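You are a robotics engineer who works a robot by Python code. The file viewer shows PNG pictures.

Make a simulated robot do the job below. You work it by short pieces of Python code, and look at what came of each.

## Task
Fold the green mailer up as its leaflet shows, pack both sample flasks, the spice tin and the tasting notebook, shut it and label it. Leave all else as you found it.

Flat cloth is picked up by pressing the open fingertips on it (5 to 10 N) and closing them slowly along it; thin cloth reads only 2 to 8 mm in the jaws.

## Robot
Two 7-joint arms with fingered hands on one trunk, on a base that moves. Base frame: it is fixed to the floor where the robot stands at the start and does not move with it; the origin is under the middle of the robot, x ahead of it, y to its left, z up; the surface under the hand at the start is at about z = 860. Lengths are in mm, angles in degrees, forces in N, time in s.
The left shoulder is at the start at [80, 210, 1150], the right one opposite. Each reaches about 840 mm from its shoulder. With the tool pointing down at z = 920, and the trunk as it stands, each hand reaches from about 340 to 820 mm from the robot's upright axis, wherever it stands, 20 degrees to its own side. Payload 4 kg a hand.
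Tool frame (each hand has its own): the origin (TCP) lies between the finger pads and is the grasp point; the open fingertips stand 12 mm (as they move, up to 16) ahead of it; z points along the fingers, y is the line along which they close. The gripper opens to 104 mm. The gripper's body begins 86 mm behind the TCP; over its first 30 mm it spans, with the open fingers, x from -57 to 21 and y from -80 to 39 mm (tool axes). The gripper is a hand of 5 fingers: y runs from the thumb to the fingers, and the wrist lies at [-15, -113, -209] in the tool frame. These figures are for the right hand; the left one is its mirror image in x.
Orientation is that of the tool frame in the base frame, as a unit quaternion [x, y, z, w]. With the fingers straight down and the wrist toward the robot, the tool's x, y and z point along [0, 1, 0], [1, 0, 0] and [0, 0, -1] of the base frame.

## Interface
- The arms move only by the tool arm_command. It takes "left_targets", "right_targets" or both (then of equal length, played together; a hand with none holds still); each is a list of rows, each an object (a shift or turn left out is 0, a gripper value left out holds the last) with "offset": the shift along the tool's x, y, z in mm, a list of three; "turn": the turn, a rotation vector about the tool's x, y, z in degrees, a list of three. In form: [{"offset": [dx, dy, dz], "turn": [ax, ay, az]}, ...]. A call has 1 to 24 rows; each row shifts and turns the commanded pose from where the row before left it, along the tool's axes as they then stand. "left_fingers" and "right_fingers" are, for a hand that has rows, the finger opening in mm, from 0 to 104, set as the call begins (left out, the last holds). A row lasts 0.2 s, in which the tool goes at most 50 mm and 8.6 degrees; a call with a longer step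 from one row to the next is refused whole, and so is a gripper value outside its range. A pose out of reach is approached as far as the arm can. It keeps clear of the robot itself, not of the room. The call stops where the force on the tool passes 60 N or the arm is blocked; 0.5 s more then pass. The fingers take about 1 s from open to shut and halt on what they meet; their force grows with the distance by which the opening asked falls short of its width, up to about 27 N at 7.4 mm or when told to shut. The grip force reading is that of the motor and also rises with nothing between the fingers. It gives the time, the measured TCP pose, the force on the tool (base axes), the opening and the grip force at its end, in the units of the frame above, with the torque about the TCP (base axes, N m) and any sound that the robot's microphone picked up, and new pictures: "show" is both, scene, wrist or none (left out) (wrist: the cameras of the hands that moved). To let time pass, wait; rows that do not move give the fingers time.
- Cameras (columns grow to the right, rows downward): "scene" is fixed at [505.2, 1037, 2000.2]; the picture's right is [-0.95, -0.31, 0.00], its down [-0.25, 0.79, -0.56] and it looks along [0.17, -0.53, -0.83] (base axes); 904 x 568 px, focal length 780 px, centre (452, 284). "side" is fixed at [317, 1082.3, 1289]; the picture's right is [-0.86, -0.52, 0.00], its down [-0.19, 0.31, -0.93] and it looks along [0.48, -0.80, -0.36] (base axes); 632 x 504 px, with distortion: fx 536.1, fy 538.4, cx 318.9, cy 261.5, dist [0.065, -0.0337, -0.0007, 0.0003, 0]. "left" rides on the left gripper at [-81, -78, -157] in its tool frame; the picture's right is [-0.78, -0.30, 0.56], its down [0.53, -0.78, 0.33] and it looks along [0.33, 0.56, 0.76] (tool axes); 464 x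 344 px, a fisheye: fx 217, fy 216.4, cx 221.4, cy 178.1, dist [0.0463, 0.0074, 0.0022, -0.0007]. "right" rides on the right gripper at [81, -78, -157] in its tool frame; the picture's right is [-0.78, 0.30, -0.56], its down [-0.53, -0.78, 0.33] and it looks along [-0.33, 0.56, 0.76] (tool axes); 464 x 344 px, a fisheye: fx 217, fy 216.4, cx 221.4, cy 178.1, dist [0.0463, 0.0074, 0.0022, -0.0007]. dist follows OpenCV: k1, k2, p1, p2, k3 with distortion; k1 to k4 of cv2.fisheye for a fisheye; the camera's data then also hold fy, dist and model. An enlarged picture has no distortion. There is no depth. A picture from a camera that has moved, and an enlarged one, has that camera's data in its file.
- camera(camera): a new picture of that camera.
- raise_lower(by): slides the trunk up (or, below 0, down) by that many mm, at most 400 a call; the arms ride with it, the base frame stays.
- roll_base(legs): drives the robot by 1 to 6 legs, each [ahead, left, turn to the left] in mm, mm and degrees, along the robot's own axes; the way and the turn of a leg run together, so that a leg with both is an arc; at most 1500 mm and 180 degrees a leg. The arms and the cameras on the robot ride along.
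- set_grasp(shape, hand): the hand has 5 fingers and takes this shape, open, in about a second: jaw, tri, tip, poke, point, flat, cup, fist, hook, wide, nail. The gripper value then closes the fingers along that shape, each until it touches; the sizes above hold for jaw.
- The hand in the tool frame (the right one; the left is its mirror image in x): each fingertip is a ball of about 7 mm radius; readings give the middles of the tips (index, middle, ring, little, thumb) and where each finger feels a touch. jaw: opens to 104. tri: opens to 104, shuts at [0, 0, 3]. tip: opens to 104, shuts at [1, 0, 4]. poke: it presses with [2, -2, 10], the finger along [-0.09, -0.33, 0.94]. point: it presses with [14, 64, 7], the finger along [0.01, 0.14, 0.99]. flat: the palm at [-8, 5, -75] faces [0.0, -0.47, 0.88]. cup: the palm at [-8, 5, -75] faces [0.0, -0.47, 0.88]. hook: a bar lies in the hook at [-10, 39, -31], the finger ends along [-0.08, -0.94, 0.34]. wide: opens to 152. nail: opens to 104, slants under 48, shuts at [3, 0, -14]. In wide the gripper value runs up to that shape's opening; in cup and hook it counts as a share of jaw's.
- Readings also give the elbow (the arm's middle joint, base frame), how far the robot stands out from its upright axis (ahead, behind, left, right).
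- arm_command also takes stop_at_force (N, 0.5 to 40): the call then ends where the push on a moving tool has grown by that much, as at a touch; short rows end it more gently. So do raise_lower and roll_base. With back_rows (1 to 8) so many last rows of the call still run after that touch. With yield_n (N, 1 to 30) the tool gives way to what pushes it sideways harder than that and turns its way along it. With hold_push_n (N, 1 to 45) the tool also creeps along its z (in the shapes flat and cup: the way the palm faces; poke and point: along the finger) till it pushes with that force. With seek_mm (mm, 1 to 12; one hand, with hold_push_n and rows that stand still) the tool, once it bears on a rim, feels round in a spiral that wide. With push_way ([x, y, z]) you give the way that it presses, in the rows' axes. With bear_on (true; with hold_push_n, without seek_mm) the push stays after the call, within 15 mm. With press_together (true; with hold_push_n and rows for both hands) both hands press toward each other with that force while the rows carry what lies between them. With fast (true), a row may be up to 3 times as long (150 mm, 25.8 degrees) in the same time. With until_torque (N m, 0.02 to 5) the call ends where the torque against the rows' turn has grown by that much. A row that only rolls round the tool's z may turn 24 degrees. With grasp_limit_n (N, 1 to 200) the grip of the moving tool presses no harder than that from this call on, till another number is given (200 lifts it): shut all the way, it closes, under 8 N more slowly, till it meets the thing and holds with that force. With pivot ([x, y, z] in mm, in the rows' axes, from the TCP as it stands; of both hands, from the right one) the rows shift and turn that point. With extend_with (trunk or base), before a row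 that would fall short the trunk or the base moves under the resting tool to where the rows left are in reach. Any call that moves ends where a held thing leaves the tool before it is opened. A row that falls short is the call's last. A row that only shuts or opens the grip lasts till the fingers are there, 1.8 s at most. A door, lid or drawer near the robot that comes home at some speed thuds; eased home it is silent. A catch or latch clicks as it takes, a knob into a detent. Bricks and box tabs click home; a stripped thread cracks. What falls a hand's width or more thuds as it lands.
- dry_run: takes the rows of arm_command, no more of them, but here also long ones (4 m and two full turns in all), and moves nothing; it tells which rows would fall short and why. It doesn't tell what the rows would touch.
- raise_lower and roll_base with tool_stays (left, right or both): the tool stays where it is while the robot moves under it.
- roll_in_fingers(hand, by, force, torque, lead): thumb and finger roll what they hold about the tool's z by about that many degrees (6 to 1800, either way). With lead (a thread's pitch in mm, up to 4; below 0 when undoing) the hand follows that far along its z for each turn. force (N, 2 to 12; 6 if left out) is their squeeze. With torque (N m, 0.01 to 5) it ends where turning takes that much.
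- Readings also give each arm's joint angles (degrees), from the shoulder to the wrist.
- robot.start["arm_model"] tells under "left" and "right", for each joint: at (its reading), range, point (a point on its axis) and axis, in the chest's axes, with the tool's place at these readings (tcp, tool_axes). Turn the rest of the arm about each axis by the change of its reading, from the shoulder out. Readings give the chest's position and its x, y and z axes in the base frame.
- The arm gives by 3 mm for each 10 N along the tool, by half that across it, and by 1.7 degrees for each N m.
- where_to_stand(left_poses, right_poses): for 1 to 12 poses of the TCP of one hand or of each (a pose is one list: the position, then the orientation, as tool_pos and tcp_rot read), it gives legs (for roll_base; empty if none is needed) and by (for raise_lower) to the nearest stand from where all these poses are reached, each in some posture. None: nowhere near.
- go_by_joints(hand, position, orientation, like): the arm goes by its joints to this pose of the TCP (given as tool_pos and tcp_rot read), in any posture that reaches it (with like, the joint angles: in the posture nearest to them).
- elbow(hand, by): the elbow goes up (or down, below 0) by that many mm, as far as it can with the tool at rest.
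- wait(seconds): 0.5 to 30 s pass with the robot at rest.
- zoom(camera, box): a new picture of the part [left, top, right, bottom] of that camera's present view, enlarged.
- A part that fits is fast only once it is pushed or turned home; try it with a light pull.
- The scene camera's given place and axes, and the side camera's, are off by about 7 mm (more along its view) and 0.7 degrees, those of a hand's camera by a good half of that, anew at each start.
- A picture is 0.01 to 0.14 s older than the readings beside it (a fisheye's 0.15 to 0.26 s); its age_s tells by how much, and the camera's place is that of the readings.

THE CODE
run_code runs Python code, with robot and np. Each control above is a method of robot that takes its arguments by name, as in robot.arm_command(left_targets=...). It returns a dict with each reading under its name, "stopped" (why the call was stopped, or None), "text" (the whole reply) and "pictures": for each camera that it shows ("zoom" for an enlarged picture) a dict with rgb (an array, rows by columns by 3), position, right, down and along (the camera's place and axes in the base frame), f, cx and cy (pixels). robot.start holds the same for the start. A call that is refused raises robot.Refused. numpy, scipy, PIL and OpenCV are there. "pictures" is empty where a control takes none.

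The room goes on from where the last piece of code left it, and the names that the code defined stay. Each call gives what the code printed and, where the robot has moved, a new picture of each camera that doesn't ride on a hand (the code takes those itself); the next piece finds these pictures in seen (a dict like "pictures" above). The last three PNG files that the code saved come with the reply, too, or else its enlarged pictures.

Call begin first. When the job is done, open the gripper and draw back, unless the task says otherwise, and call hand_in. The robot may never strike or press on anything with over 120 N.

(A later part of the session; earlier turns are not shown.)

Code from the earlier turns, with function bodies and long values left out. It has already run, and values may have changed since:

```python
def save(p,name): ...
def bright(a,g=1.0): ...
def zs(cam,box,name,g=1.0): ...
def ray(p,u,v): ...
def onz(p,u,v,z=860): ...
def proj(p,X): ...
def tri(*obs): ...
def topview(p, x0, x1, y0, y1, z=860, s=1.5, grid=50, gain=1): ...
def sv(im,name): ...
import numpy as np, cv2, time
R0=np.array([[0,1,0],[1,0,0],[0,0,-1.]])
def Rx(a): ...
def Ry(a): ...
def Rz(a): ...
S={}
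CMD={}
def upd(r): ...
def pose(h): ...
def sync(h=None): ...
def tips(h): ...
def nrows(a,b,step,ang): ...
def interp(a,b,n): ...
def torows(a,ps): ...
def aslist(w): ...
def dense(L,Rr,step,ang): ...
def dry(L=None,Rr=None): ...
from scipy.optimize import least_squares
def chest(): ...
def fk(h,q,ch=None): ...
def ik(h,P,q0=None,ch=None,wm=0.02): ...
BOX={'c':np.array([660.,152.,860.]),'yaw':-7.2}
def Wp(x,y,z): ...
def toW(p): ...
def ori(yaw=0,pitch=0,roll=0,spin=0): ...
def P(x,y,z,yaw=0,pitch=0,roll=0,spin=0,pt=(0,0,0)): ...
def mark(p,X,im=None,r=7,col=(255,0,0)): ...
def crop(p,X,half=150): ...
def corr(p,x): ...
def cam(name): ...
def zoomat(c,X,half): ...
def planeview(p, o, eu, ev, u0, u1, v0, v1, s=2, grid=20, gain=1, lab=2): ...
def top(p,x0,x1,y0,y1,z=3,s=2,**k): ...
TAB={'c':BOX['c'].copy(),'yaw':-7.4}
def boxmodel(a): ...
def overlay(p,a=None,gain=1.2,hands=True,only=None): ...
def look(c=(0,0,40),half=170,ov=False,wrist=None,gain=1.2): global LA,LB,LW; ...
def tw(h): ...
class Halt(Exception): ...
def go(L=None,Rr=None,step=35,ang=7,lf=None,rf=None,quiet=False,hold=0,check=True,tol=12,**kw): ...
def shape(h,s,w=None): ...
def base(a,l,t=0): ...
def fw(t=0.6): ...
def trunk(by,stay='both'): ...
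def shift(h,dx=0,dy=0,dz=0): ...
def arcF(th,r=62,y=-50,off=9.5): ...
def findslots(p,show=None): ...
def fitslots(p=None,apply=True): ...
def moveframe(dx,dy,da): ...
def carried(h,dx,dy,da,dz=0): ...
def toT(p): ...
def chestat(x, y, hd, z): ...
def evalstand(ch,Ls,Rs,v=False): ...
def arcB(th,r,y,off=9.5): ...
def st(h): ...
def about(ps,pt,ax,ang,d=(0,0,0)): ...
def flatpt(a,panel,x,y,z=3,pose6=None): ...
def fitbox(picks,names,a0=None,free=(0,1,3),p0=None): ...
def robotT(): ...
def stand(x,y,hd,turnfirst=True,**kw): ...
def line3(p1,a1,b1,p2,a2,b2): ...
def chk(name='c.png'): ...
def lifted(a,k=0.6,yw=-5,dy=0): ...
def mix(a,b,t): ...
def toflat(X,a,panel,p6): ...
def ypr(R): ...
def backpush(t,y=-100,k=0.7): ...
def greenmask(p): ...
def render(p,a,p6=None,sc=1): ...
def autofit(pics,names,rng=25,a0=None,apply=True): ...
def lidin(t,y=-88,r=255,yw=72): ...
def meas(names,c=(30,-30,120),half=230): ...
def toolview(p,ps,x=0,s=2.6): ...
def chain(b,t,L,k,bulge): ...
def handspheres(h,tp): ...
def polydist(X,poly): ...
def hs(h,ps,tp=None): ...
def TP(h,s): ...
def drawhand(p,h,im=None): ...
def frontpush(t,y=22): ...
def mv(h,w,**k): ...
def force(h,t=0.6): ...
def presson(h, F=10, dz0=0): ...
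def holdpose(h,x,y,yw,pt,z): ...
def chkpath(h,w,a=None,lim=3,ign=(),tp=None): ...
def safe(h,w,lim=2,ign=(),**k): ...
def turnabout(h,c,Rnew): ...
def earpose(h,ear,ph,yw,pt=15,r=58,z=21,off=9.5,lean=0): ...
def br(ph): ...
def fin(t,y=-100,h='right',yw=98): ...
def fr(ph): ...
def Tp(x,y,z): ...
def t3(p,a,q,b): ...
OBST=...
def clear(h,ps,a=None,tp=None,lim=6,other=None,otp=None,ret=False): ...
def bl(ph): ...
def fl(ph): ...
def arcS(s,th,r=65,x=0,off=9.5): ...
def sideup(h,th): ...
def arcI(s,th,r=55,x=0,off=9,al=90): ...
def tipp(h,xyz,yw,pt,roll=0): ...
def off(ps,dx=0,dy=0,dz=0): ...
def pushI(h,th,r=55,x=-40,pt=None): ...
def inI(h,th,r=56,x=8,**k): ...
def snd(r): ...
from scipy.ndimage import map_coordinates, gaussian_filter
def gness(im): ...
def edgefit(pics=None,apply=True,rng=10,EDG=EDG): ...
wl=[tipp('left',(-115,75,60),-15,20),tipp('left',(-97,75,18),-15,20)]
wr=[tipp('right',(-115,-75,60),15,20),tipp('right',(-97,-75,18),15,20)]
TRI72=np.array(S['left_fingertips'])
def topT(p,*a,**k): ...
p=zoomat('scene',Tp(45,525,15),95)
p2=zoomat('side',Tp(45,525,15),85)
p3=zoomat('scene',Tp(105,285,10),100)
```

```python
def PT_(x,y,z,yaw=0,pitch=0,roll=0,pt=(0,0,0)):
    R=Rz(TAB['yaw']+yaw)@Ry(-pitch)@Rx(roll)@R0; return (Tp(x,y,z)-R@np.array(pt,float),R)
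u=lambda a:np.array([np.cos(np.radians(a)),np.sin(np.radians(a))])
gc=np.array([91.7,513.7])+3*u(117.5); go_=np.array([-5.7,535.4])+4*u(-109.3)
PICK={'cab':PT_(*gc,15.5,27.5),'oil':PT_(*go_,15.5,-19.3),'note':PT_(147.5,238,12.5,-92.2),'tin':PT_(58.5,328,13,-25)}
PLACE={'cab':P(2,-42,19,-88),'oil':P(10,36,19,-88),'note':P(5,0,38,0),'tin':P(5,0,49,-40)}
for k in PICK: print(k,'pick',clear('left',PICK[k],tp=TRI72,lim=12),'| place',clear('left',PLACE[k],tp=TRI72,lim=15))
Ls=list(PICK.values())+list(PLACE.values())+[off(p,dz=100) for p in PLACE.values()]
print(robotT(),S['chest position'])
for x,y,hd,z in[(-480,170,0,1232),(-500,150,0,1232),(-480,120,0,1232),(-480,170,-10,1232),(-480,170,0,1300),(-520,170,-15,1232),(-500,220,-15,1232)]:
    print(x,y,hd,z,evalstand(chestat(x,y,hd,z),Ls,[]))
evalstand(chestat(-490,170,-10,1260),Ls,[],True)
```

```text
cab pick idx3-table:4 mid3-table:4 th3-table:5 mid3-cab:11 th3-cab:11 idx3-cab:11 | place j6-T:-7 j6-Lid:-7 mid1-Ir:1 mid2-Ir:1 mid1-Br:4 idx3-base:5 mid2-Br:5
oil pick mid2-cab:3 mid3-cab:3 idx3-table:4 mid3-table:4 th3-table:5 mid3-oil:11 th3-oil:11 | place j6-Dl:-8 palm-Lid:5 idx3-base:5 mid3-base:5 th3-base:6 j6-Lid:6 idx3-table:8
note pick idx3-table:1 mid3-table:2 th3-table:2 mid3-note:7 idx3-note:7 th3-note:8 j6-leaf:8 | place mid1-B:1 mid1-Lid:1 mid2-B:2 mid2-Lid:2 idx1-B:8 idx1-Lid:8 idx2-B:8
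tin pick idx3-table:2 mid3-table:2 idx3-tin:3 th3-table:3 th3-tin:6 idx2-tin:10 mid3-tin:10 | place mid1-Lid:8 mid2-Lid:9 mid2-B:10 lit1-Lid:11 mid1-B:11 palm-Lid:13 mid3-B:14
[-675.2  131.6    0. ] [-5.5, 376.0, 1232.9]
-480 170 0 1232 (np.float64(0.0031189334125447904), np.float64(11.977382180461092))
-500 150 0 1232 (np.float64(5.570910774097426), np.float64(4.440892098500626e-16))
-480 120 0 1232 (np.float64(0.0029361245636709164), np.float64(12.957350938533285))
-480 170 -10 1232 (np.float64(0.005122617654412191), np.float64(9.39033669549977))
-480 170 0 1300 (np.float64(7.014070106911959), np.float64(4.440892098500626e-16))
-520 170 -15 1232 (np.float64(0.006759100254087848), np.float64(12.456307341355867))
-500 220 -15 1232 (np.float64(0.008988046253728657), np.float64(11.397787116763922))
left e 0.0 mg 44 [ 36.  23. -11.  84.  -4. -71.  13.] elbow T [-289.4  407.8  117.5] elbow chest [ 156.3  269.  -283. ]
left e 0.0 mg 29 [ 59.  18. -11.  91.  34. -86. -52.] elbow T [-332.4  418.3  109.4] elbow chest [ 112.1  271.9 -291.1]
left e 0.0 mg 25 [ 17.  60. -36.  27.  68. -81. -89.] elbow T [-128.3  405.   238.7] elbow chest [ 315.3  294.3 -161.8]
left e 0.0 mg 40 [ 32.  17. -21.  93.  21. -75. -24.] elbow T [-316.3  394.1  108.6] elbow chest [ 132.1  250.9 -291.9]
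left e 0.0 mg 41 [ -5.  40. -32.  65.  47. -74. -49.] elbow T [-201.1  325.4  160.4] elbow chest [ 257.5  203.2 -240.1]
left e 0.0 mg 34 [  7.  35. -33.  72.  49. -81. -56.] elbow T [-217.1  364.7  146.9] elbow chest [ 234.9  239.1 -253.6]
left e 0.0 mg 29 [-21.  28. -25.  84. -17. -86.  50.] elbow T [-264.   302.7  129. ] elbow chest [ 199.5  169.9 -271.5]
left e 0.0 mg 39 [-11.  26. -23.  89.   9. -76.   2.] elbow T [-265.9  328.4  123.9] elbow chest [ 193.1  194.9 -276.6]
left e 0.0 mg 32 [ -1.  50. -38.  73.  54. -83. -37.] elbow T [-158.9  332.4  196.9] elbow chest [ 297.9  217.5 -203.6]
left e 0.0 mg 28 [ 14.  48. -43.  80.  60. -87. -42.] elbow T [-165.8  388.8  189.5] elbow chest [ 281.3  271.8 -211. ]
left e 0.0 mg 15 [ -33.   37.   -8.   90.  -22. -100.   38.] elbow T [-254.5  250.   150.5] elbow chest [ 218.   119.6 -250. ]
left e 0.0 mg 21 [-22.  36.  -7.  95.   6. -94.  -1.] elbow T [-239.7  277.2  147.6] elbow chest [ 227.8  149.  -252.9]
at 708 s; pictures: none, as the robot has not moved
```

```python
PICK={'cab':PT_(*gc,16.5,27.5,0,10),'oil':PT_(*go_,16.5,-19.3,0,10),'note':PT_(147.5,238,12.5,-92.2,0,3),'tin':PT_(58.5,328,13,-25)}
PLACE={'cab':P(3,-38,19.5,-82,0,10),'oil':P(12,36,19.5,-82,0,10),'note':P(0,0,38,-12,0,3),'tin':P(2,0,49,-45)}
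for k in PICK: print(k,'pick',clear('left',PICK[k],tp=TRI72,lim=10),'| place',clear('left',PLACE[k],tp=TRI72,lim=15),'| up',clear('left',off(PLACE[k],dz=100),tp=TRI72,lim=15))
Ls=list(PICK.values())+list(PLACE.values())+[off(p,dz=100) for p in PLACE.values()]
evalstand(chestat(-490,180,-8,1232),Ls,[],True)
go(PT_(-230,430,150,0,10),holdpose('right',-150,-330,10,15,170))
def ride(h,x,y,hd,f=1):
    c=robotT(); a=(hd-c[2])*f; c0=Tp(c[0],c[1],0); c1=Tp(c[0]+(x-c[0])*f,c[1]+(y-c[1])*f,0); p,R=pose(h); return (c1+Rz(a)@(p-c0),Rz(a)@R)
for h in('left','right'):
    for f in(0.5,1): w=ride(h,-490,180,-8,f); print(h,toT(w[0]),clear(h,w,lim=60))
```

```text
cab pick idx3-table:4 th3-table:6 mid3-table:7 | place idx3-base:4 mid1-Ir:6 mid2-Ir:6 th3-base:6 idx3-table:7 mid3-base:7 mid1-Br:9 | up 
oil pick idx3-table:4 mid2-cab:5 mid3-cab:5 th3-table:6 mid3-table:7 | place idx3-base:4 th3-base:6 idx3-table:7 mid3-base:7 th3-table:10 mid3-table:10 | up 
note pick idx3-table:1 mid3-table:2 th3-table:2 mid3-note:7 idx3-note:7 th3-note:8 | place mid1-B:6 mid1-Lid:6 mid2-B:6 mid2-Lid:6 mid3-B:13 | up mid1-Lid:4 mid2-Lid:5 mid3-Lid:11 idx1-Lid:14 idx2-Lid:15
tin pick idx3-table:2 mid3-table:2 idx3-tin:3 th3-table:3 th3-tin:6 | place lit1-Lid:12 palm-Lid:14 mid1-Lid:14 mid2-Lid:15 | up lit1-T:10 palm-T:11 lit1-Lid:12 mid1-Lid:12 mid2-Lid:13
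left e 0.0 mg 35 [ 33.  28. -21.  84. -12. -80.  19.] elbow T [-273.7  436.   100.2] elbow chest [ 178.5  283.6 -272.3]
left e 0.0 mg 31 [ 52.  14. -13. 102.  25. -84. -49.] elbow T [-347.7  417.1   77.7] elbow chest [ 107.9  254.6 -294.8]
left e 0.0 mg 32 [ 15.  60. -34.  34.  65. -82. -85.] elbow T [-136.8  418.4  208.1] elbow chest [ 316.6  285.2 -164.4]
left e 0.0 mg 37 [ 33.  21. -29.  94.  22. -78. -18.] elbow T [-304.5  423.    87.2] elbow chest [ 149.8  266.5 -285.3]
left e 0.0 mg 44 [ -8.  37. -34.  75.  35. -71. -39.] elbow T [-218.5  339.8  124.8] elbow chest [ 246.6  196.  -247.7]
left e 0.0 mg 40 [  7.  34. -39.  82.  40. -75. -46.] elbow T [-230.5  385.2  115. ] elbow chest [ 228.4  239.3 -257.5]
left e 0.0 mg 28 [-22.  32. -27.  85. -11. -87.  38.] elbow T [-253.3  311.6  110.1] elbow chest [ 216.   163.3 -262.4]
left e 0.0 mg 36 [-10.  32. -27.  88.  16. -79.   0.] elbow T [-243.5  340.1  109.8] elbow chest [ 221.8  192.9 -262.7]
left e 0.0 mg 32 [ -6.  49. -36.  81.  41. -83. -30.] elbow T [-172.   335.2  164.1] elbow chest [ 293.3  197.9 -208.4]
left e 0.0 mg 28 [  6.  45. -37.  89.  45. -87. -36.] elbow T [-182.8  380.   150.1] elbow chest [ 276.4  240.8 -222.4]
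left e 0.0 mg 13 [ -24.   44.  -24.   90.   -8. -102.   34.] elbow T [-213.9  280.4  144.4] elbow chest [ 259.4  137.9 -228.1]
left e 0.0 mg 21 [-12.  44. -25.  92.  20. -94.   4.] elbow T [-195.5  316.6  146.6] elbow chest [ 272.6  176.2 -225.9]
left W [-237.5  375.1  150.3] err [1.  3.6 0.3] ae 0.1 F [ 0.1 -1.   0. ] w 70.7 q [  13   20   16  125   16 -101  -20] elb [-511.  351.   84.]
right W [-202.1 -353.6  155.8] err [ 4.3 -0.   0.9] ae 0.4 F [-0.8 -0.2 -0.2] w 96.0 q [ 88  38 -47 107  59 -82 -23] elb [-605. -251.  125.]
left [-116.3  425.9  150.3] 
left [ -6.  416.9 150.3] 
right [-171.5 -301.5  155.8] 
right [-111.9 -304.9  155.8]
at 710 s; pictures: scene, side
```

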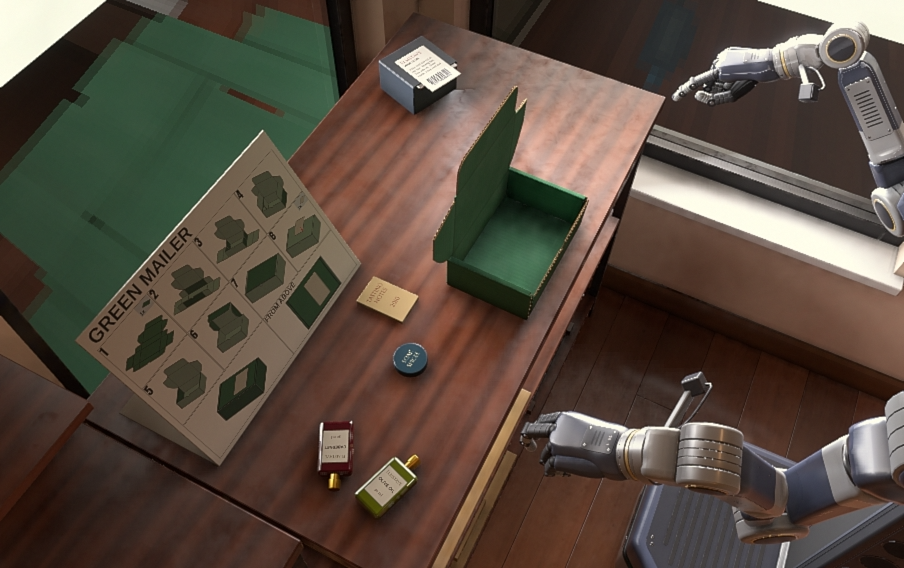

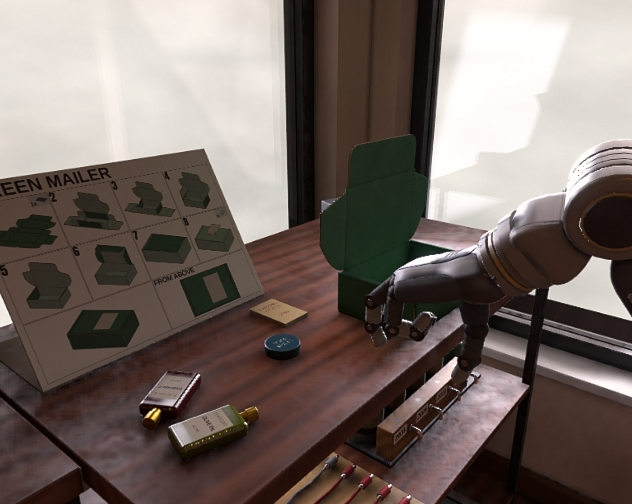

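```python
stand(-490,180,-8)
safe('left',[off(PICK['cab'],dz=90),off(PICK['cab'],dz=32)],lim=3,lf=70)
upd(robot.wait(seconds=0.5))
print(toT(tips('left')))
p=zoomat('scene',Tp(70,515,25),85); sv(bright(p['rgb'],1.3),'a.png')
p2=zoomat('side',Tp(70,515,35),85); sv(bright(p2['rgb'],1.4),'b.png')
```

```text
None [-490.6  182.2   -7.8]
left W [-17.1 373.7 150.5] err [0. 0. 0.] ae 0.0 F [-0.5  0.   0.2] w 70.7 q [  13   20   16  125   16 -101  -20] elb [-299.  382.   81.]
right W [ -83.6 -353.6  155.4] err [0. 0. 0.] ae 0.0 F [0.1 0.8 0.6] w 96.0 q [ 88  38 -47 108  59 -82 -23] elb [-476. -206.  127.]
left W [ 75.1 473.6  48.1] err [-1.6 -1.6 -0.4] ae 0.4 F [-0.2 -1.2  0.1] w 69.0 q [ 10  30  10  88 -22 -83   7] elb [-252.  382.  103.]
[[128.5 526.5  41.3]
 [120.1 542.7  44.4]
 [ 74.  524.7 106.4]
 [ 69.  533.5 115.1]
 [ 48.2 495.3  44.9]]
at 715 s; pictures: scene, side, a.png, b.png
```

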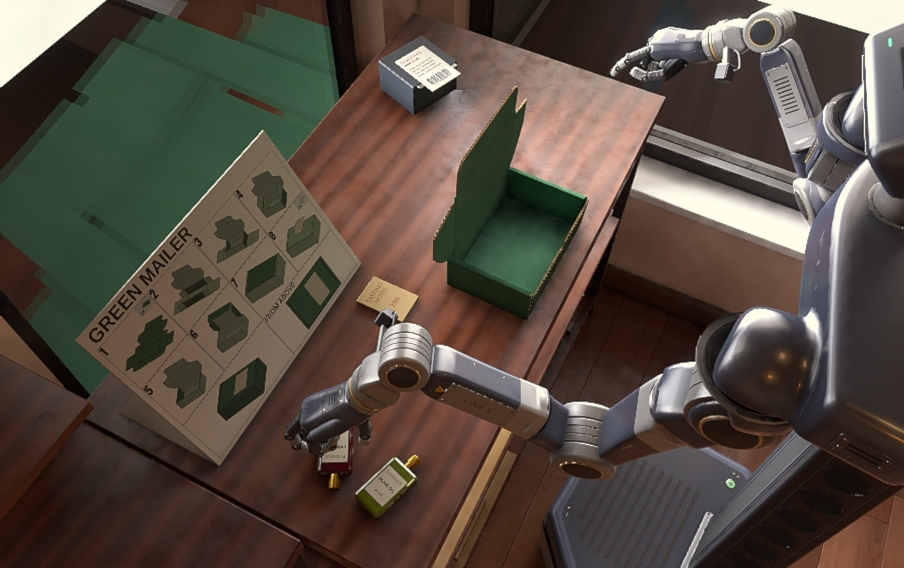

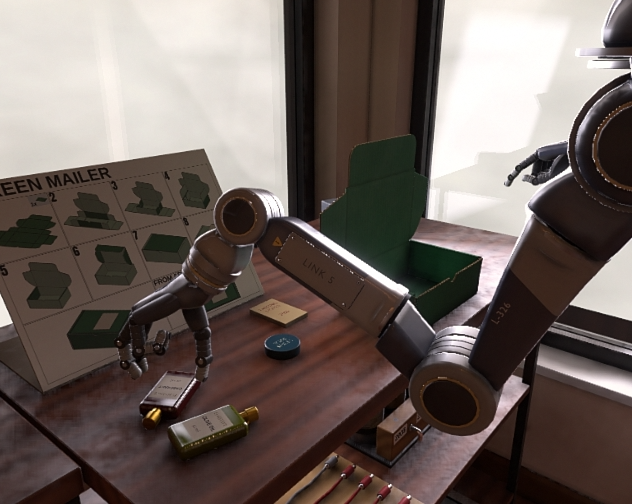

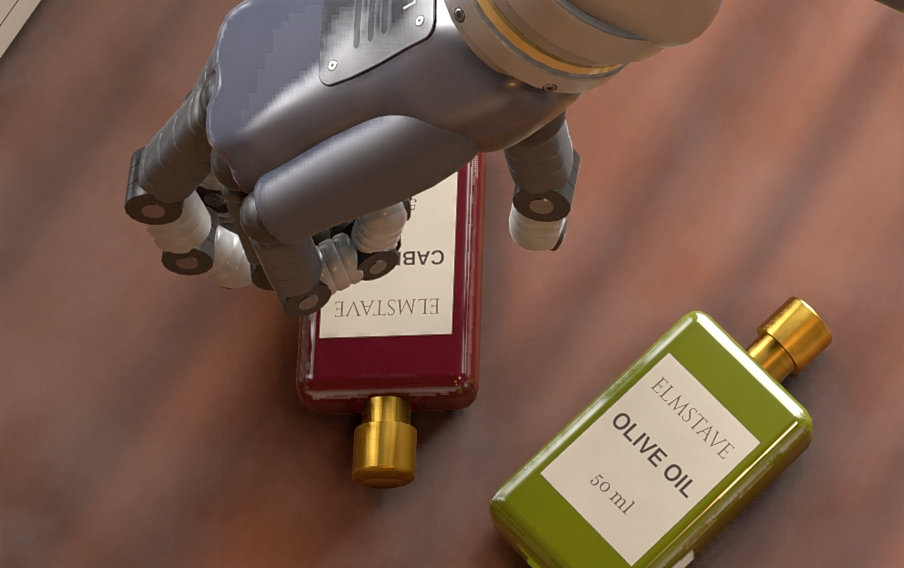

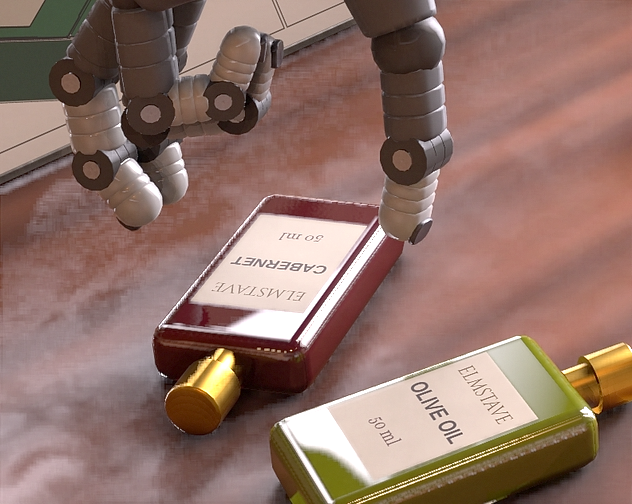

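```python
def grip(h,w=0,lim=14):
    r=go(**{('L' if h=='left' else 'Rr'):CMD[h],h[0]+'f':w},hold=4,quiet=True,check=False,grasp_limit_n=lim); snd(r)
    r=upd(robot.wait(seconds=0.5)); print('width',S[h+'_width'],'grip',S[h+'_grasp_force'],'touch',r.get(h+'_touch'),'F',S[h+'_wrist_force'])
r=mv('left',PICK['cab'],step=6,stop_at_force=4); print(toT(tips('left')))
grip('left')
r=mv('left',shift('left',dz=25),step=6); snd(r); r=fw(1.0); print(S['left_mean force'],S['left_width'])
p2=zoomat('side',Tp(85,515,35),75); sv(bright(p2['rgb'],1.4),'b.png')
```

```text
left W [ 73.4 474.   17. ] err [-3.3 -1.2  0.5] ae 0.4 F [-1.1 -0.6  0. ] w 69.0 q [ 10  27  10  86 -22 -78   9] elb [-264.  380.   98.]
[[128.3 527.1  11.2]
 [119.9 543.2  14.3]
 [ 73.7 525.3  76.3]
 [ 68.8 534.   85. ]
 [ 47.9 495.9  14.8]]
width 46.1 grip 13.4 touch [[-8.4, 25.7, 3.9], [9.7, 25.3, 3.9], None, None, [0.7, -26.4, 3.2]] F [-0.3, -0.1, 0.1]
left W [ 76.3 473.1  42.2] err [-0.4 -2.1  0.7] ae 0.3 F [ 0.5 -0.6 -1.6] w 46.1 q [ 11  29  10  88 -22 -82   8] elb [-256.  378.  101.]
left F [-0.6  0.4 -0.9] T [-0.04, -0.02, -0.01] [('left_touch', [[-7.9, 26.1, 4.4], [9.6, 24.8, 4.4], None, None, [-1.3, -26.8, 3.4]])]
right F [-0.2  0.8  0.2] T [0.01, 0.02, 0.01] []
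[-0.03, 0.05, -1.01] 46.0
at 722 s; pictures: scene, side, b.png
```

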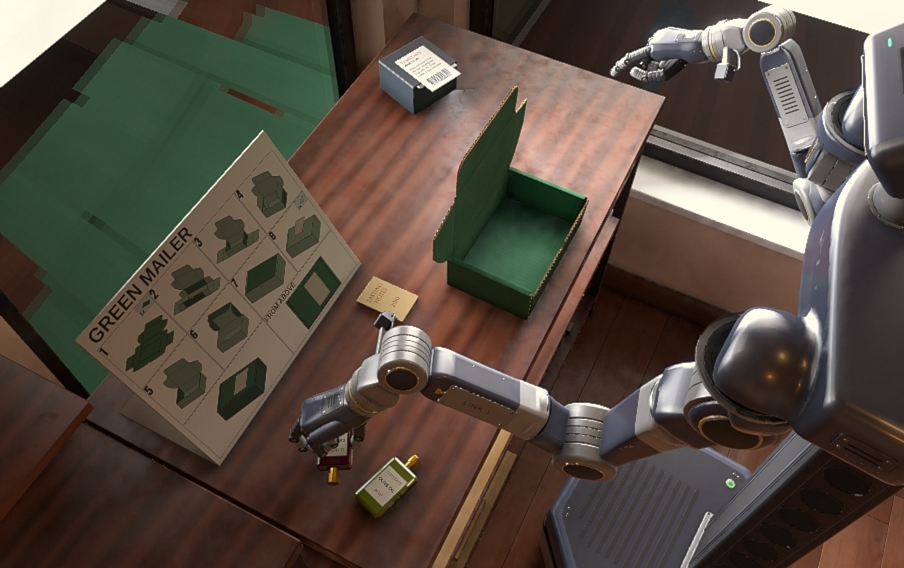

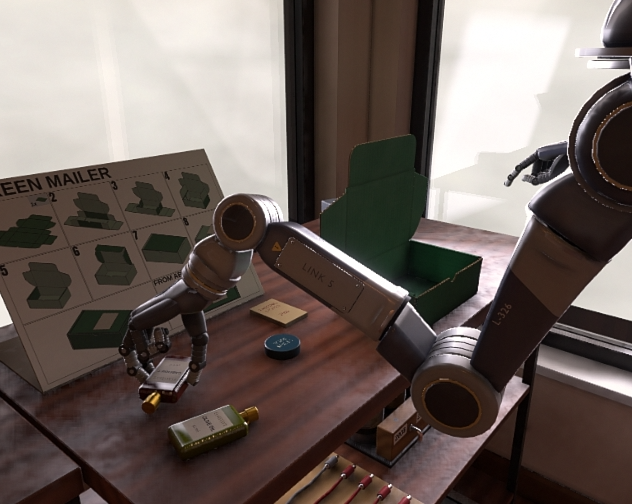

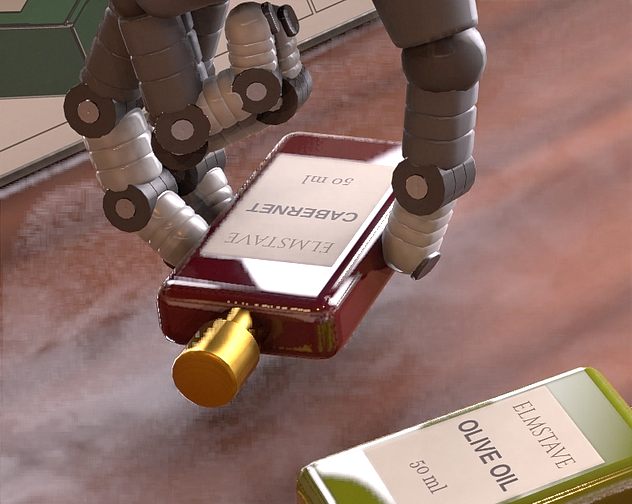

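```python
path=[off(PICK['cab'],dz=105),P(-10,330,125,-20,0,10),P(-30,170,125,-65,0,10),P(-20,20,122,-82,0,10),off(PLACE['cab'],dx=-4,dz=95)]
safe('left',path,lim=6,step=22,ang=6); r=fw(0.5); print(S['left_width'])
look((0,-30,80),150)
```

```text
left W [  0.4 -37.8 112.8] err [ 1.4  0.2 -1.7] ae 0.5 F [ 0.4 -0.  -1.1] w 45.9 q [-21  42 -12  82  27 -89 -39] elb [-217.  286.  140.]
left F [ 0.9 -1.2 -0.6] T [0.0, -0.01, 0.01] [('left_touch', [[-9.4, 26.0, 4.2], [9.6, 25.7, 4.3], None, None, [-1.5, -25.9, 2.9]])]
right F [0.1 0.7 0.3] T [-0.0, 0.02, -0.03] []
45.8
at 730 s; pictures: scene, side, a.png, b.png
```

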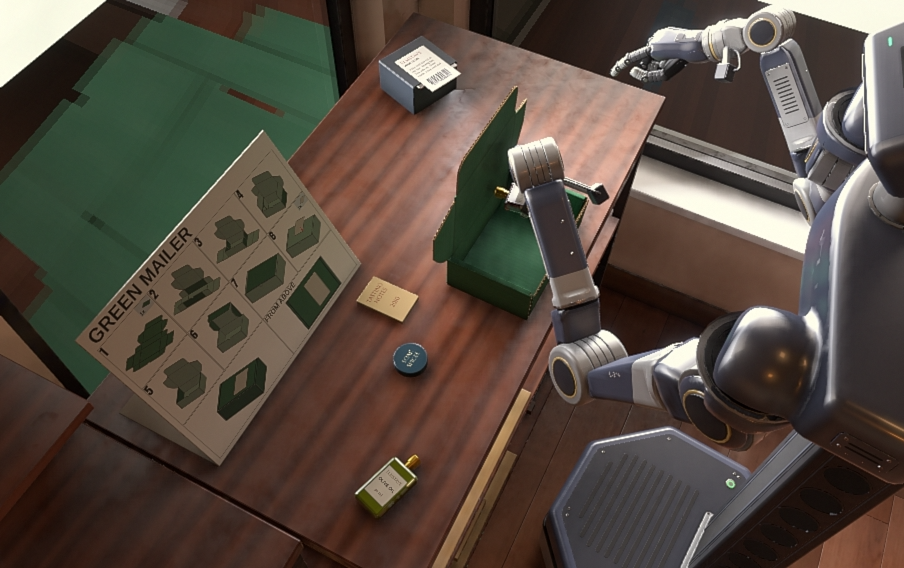

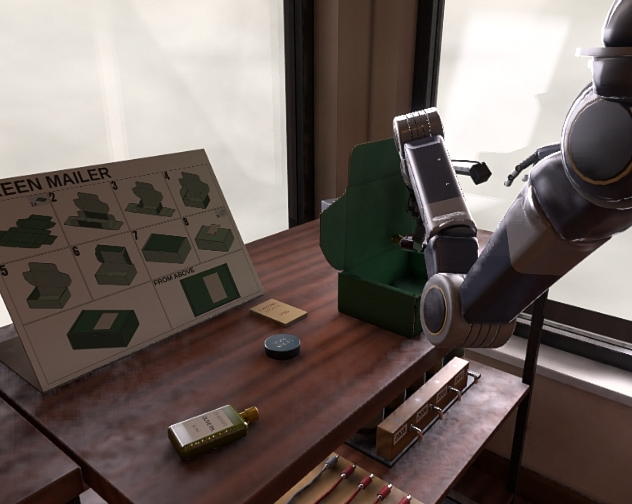

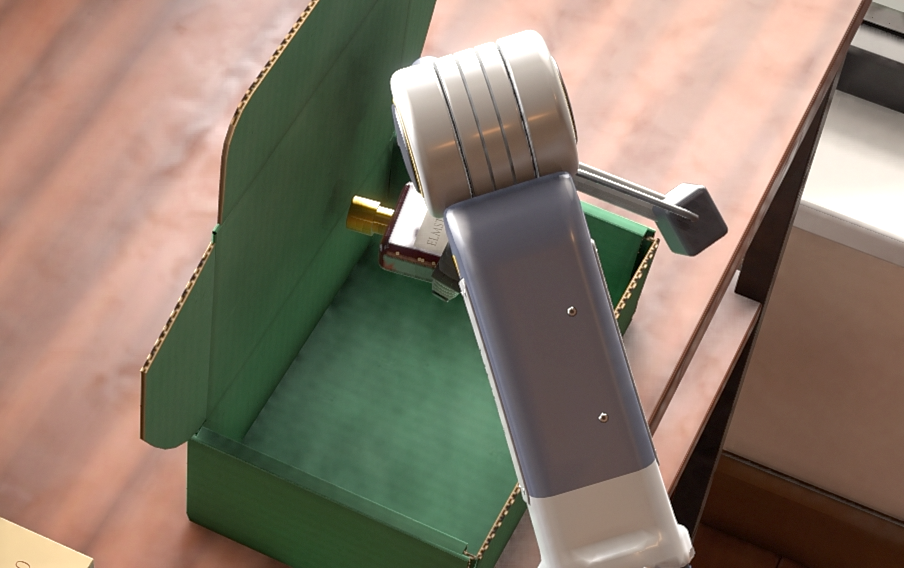

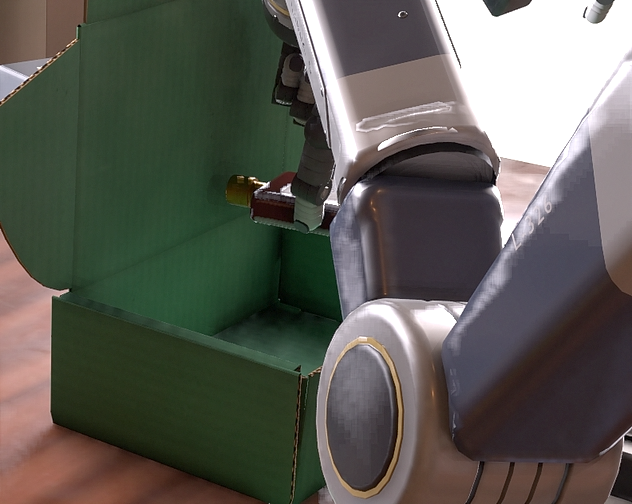

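```python
def setdown(h,w,op,up=95,lim=3):
    r=mv(h,off(w,dz=7),step=10,stop_at_force=4,quiet=True); snd(r)
    if r['stopped']: st(h); raise Halt('early touch')
    f0=np.array(upd(robot.wait(seconds=0.8))[h+'_mean force'])
    for i in range(10):
        mv(h,shift(h,dz=-(4 if i==0 else 1.5)),step=3,quiet=True,check=False)
        f=np.array(upd(robot.wait(seconds=0.6))[h+'_mean force'])
        if f[2]-f0[2]>1.0: break
    print('down',toW(pose(h)[0]),f0,f)
    r=go(**{('L' if h=='left' else 'Rr'):CMD[h],h[0]+'f':op},hold=4,quiet=True,check=False); snd(r); r=fw(0.5); snd(r)
    r=mv(h,shift(h,dx=-4,dz=up),step=12,stop_at_force=5); snd(r)
setdown('left',PLACE['cab'],60)
safe('left',[P(-25,60,125,-78,0,10),P(-35,190,125,-60,0,10),P(-30,350,120,-25,0,10),off(PICK['oil'],dz=70)],lim=6,lf=70)
edgefit(); look((0,-10,30),140)
```

```text
down [  3.3 -40.3  20. ] [-0.2  0.  -0.8] [0.6 0.3 0.7]
left F [ 0.3 -0.1  0.4] T [0.01, 0.02, -0.01] []
right F [-0.2  1.   0.2] T [0.02, 0.0, 0.02] []
left W [ -2.  -39.7 112.5] err [-1.  -1.7 -2. ] ae 0.5 F [0.7 0.2 0.5] w 59.8 q [-21  43 -13  83  27 -89 -39] elb [-217.  290.  140.]
left W [-23.8 484.3  88. ] err [-2.5 -0.8  1.5] ae 0.0 F [-0.5 -0.3  0.7] w 68.9 q [  27   23   18  108   19 -101  -51] elb [-289.  406.   91.]
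edgefit [-1.5  0.9 -0.6] n 44 med res 0.70
box in table frame [-13.6  47.    0. ] -3.7
at 749 s; pictures: scene, side, a.png, b.png
```

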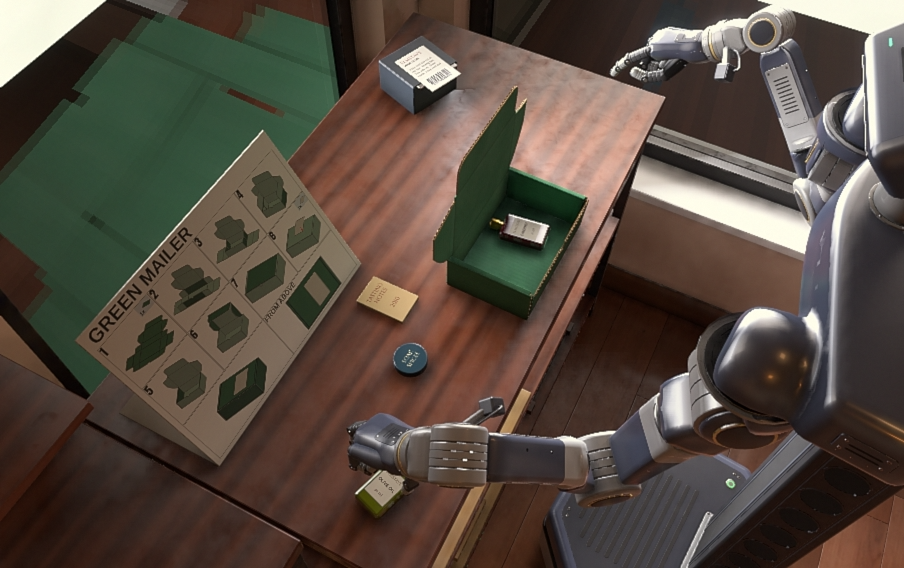

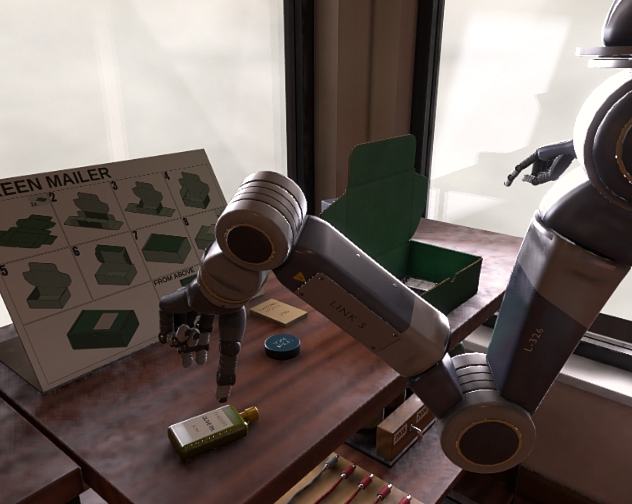

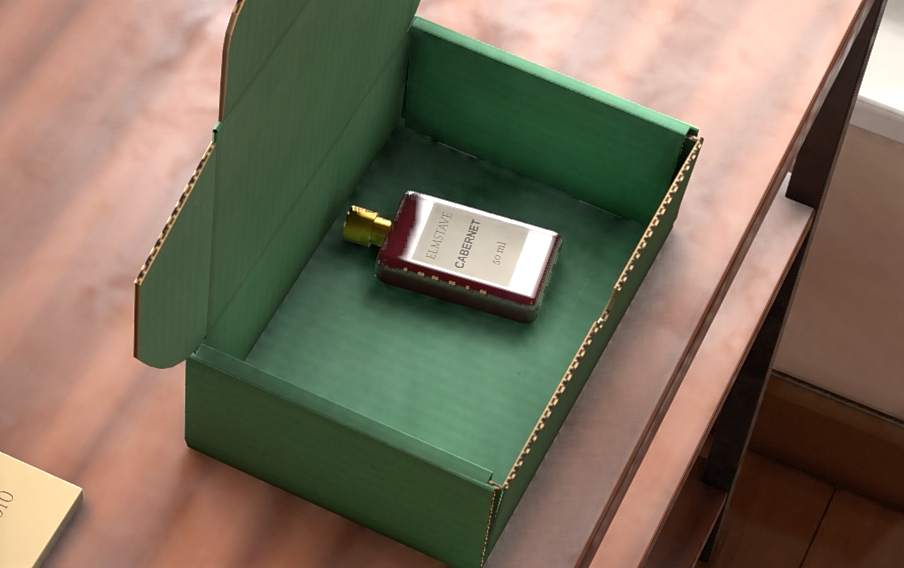

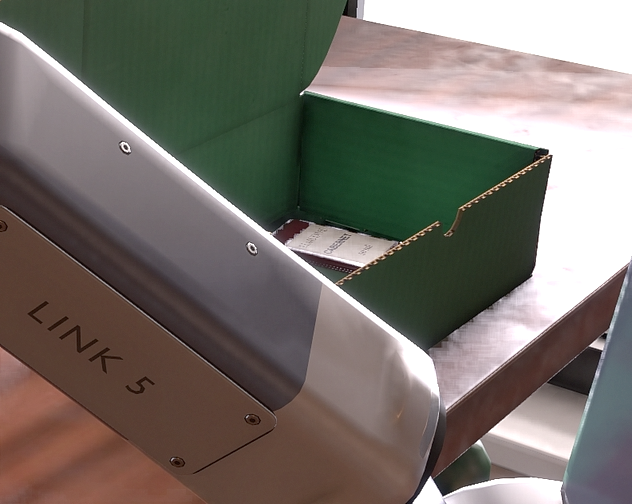

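```python
BOX.update(c=Tp(-12.1,46.1,0),yaw=TAB['yaw']-3.1); OBST.pop('cab')
PLACE['oil']=P(20,40,19.5,-82,0,10); print(clear('left',PLACE['oil'],lim=15),'|',clear('left',off(PLACE['oil'],dx=-4,dz=95),lim=15))
r=mv('left',off(PICK['oil'],dx=1.5),step=8,stop_at_force=4); print(toT(tips('left')))
grip('left')
r=mv('left',shift('left',dz=25),step=6); snd(r); r=fw(1.0); print(S['left_mean force'],S['left_width'])
p2=zoomat('side',Tp(-5,530,35),75); sv(bright(p2['rgb'],1.4),'b.png')
```

```text
idx3-base:5 th3-base:6 idx3-table:8 mid3-base:8 th3-table:9 palm-Lid:10 mid3-table:11 | palm-Lid:12 lit1-Lid:14 lit2-Lid:15
left W [-18.6 484.1  17.1] err [ 1.1 -1.   0.6] ae 0.0 F [ 0.6 -0.4 -0.7] w 68.9 q [ 26  14  18 102  20 -86 -55] elb [-332.  390.   76.]
[[ 32.8 508.9  12.2]
 [ 38.  526.5  15.1]
 [ -6.  547.2  76.1]
 [ -4.8 556.9  84.4]
 [-45.3 545.8  14.4]]
width 45.3 grip 14.4 touch [[-8.5, 24.9, 4.1], [7.7, 25.2, 4.2], None, None, [0.0, -27.1, 2.7]] F [0.0, 0.0, -0.1]
left W [-19.9 482.4  41.4] err [-0.2 -2.7 -0.1] ae 0.0 F [-0.3 -0.3 -0.7] w 45.3 q [ 26  17  18 105  20 -91 -53] elb [-318.  392.   78.]
left F [-0.1  0.1 -0.8] T [-0.03, 0.03, 0.02] [('left_touch', [[-8.1, 25.4, 4.1], [8.3, 25.0, 4.0], None, None, [0.1, -26.9, 2.8]])]
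right F [ 0.1 -0.4  1.4] T [0.01, 0.03, 0.0] []
[0.27, 0.01, -0.69] 45.3
at 757 s; pictures: scene, side, b.png
```

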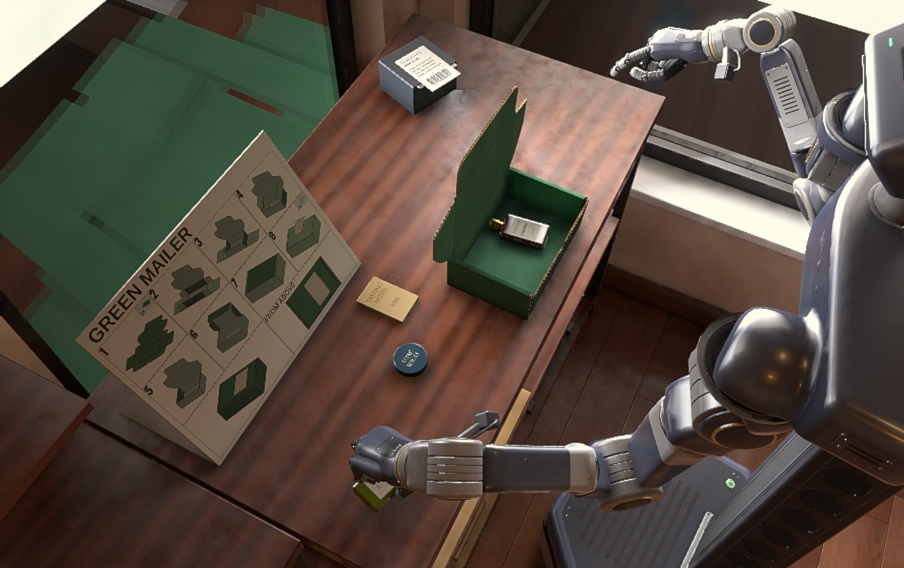

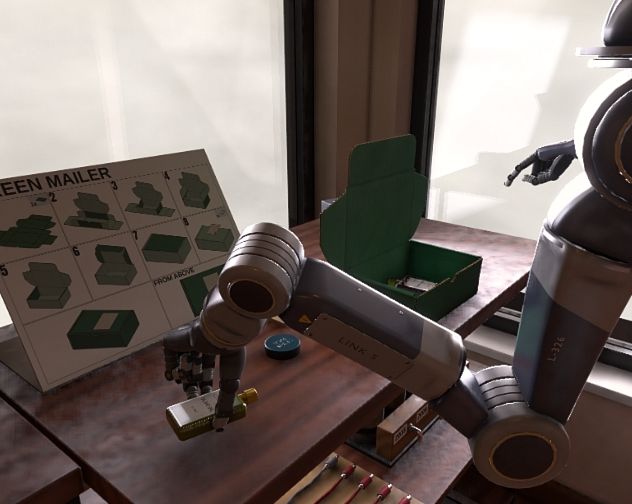

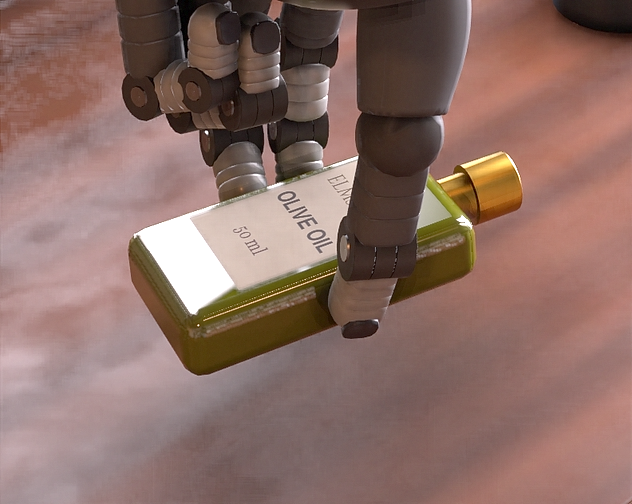

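```python
OBST.pop('oil'); PLACE['oil']=P(18,41,19.5,-82,0,10)
path=[off(PICK['oil'],dz=90),P(-10,330,122,-35,0,10),P(-25,180,125,-68,0,10),P(-5,70,120,-82,0,10),off(PLACE['oil'],dx=-4,dz=90)]
safe('left',path,lim=6,step=22,ang=6); r=fw(0.5); print(S['left_width'])
assert S['left_width']>42
setdown('left',PLACE['oil'],56)
safe('left',[P(-20,110,125,-80,0,10),P(-25,230,125,-80,0,8),P(20,300,120,-85,0,5)],lim=6,lf=74)
look((0,0,30),140)
```

```text
left W [ 15.8  40.3 108.9] err [ 1.8 -0.7 -0.6] ae 0.3 F [-0.6 -0.6  0. ] w 45.2 q [-13  38  -8  88  30 -95 -48] elb [-226.  321.  123.]
left F [ 0.8 -0.5 -0.6] T [-0.01, -0.0, 0.0] [('left_touch', [[-8.0, 25.4, 4.0], [7.9, 25.5, 4.2], None, None, [0.1, -26.8, 2.4]])]
right F [-0.2 -0.2 -0.1] T [0.0, -0.02, -0.03] []
45.2
down [18.4 40.4 19.2] [-0.1 -0.2 -0.9] [ 0.8 -0.7  2.3]
left F [0.7 0.6 0.7] T [-0.01, -0.01, 0.01] []
right F [-0.1  0.4  0.3] T [-0.02, -0.0, 0.0] []
left W [ 13.5  41.  114.1] err [-0.5  0.  -0.4] ae 0.3 F [-0.9 -0.5  0.2] w 56.2 q [-13  39  -8  89  30 -96 -48] elb [-223.  319.  123.]
left W [ 18.3 299.1 119.3] err [-1.7 -0.9 -0.7] ae 0.3 F [ 0.2 -0.7 -0.3] w 73.4 q [  30   41  -16   87   54 -115  -70] elb [-213.  450.  134.]
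at 782 s; pictures: scene, side, a.png, b.png
```

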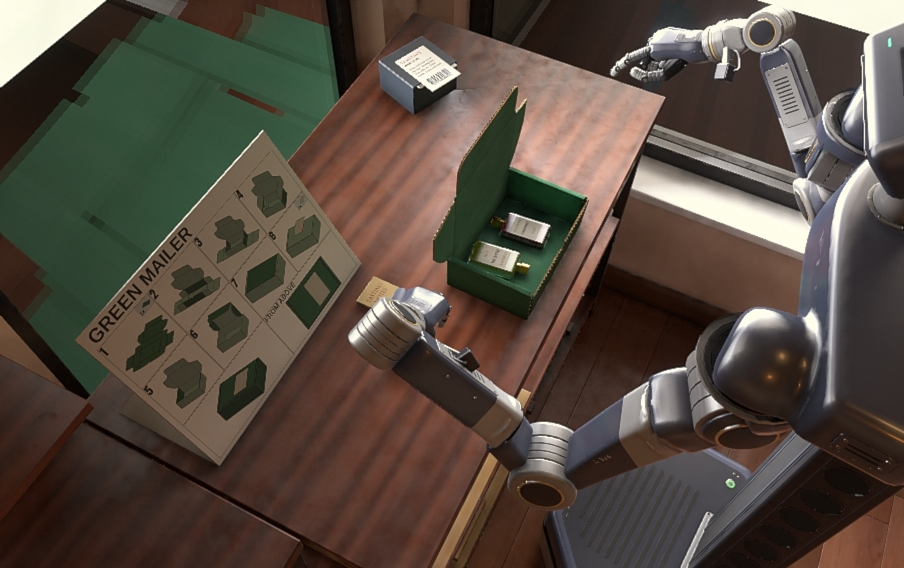

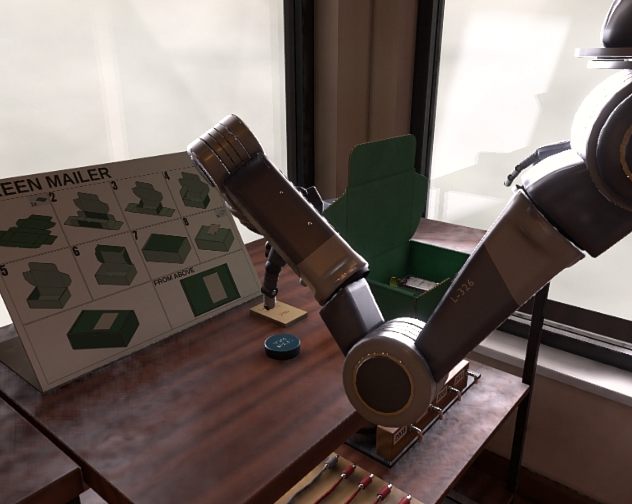

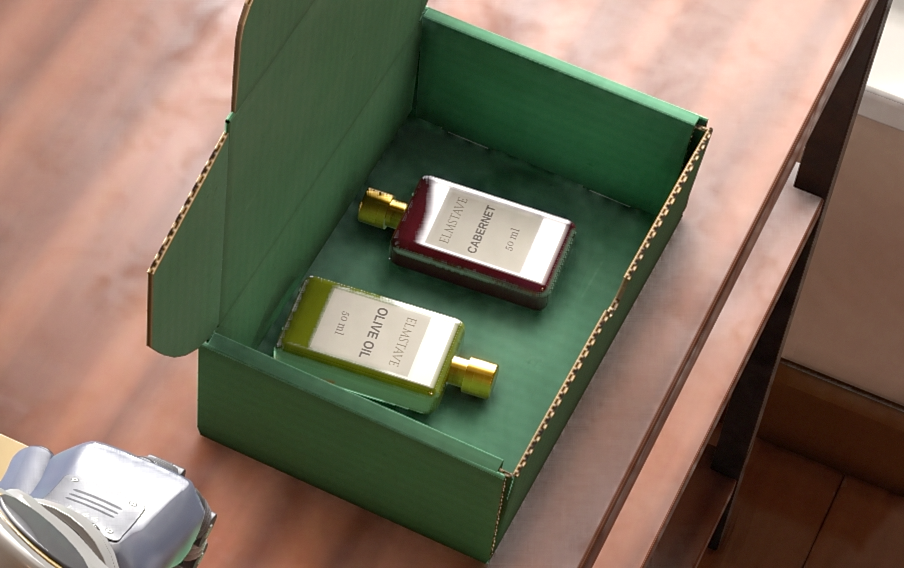

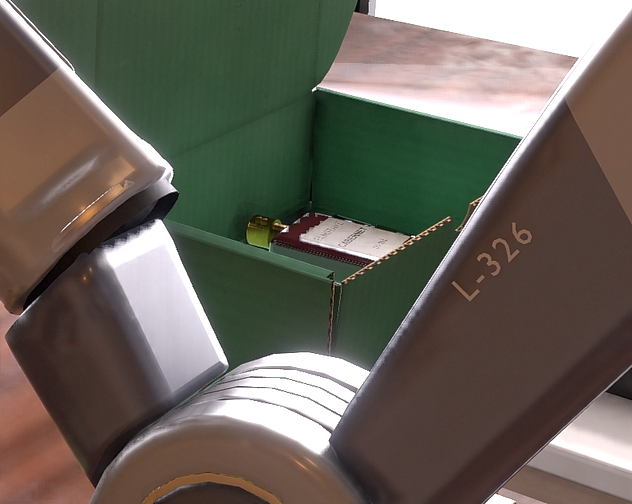

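```python
sv(top(LA,-85,85,-125,125,z=25,s=3.4,grid=10,gain=1.3),'a.png')
PICK['tin']=PT_(58.5,328,13.5,-40,0,5); PLACE['tin']=P(21,42,38.5,-62,0,5)
print(clear('left',PLACE['tin'],lim=20),'|',clear('left',off(PLACE['tin'],dx=-4,dz=80),lim=20),'|',clear('left',PICK['tin'],lim=20))
safe('left',[off(PICK['tin'],dz=50)],lim=5,lf=78)
upd(robot.wait(seconds=0.5)); print(toT(tips('left')))
r=mv('left',off(PICK['tin'],dx=1.5),step=8,stop_at_force=4); print(toT(tips('left')))
grip('left',lim=12)
r=mv('left',shift('left',dz=25),step=6); snd(r); r=fw(1.0); print(S['left_mean force'],S['left_width'])
p2=zoomat('side',Tp(58,328,35),75); sv(bright(p2['rgb'],1.4),'b.png')
```

```text
lit1-Lid:-2 palm-Lid:-2 lit2-Lid:3 ring1-Lid:9 lit1-B:10 lit2-B:10 mid1-B:11 | lit1-Lid:1 palm-Lid:1 palm-T:5 lit2-Lid:5 lit1-T:10 ring1-Lid:12 mid1-Lid:14 | th3-tin:1 idx3-table:2 idx3-tin:3 mid3-table:4 th3-table:4 mid3-tin:6 th2-tin:10
left W [ 55.5 285.3  62.1] err [ 0.3 -0.1 -1.4] ae 0.3 F [-0.1  0.5 -0.4] w 77.8 q [ 26  27 -19  97  27 -89 -32] elb [-274.  421.   99.]
[[ 86.3 292.4  56.6]
 [ 98.4 305.6  58.4]
 [ 65.5 348.3 118.8]
 [ 71.  356.7 126.7]
 [ 23.2 359.8  58.5]]
left W [ 56.  285.1  13.3] err [-0.7 -0.2 -0.2] ae 0.1 F [-0.4  0.3  2.7] w 77.6 q [ 27  21 -20  93  26 -80 -37] elb [-297.  411.   85.]
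[[ 88.  292.    8.3]
 [100.1 305.2  10.2]
 [ 67.  348.   70.4]
 [ 72.5 356.4  78.3]
 [ 24.8 359.4  10. ]]
width 52.3 grip 0.0 touch [[-13.2, 34.0, 11.6], None, None, None, None] F [1.9, -1.4, 5.6]
left W [ 55.8 284.2  38.3] err [-0.9 -1.1 -0.2] ae 0.2 F [-0.5 -0.1 -0.2] w 47.0 q [ 26  24 -19  95  26 -85 -35] elb [-288.  417.   90.]
left F [ 0.3 -0.5  0.1] T [-0.02, -0.04, 0.01] [('left_touch', [[-8.1, 26.2, 4.4], [6.4, 25.7, 2.8], None, None, [-0.1, -29.8, 3.0]])]
right F [ 0.5 -0.6 -1. ] T [-0.0, 0.02, -0.02] []
[0.05, -0.02, -0.56] 47.0
at 792 s; pictures: scene, side, a.png, b.png
```

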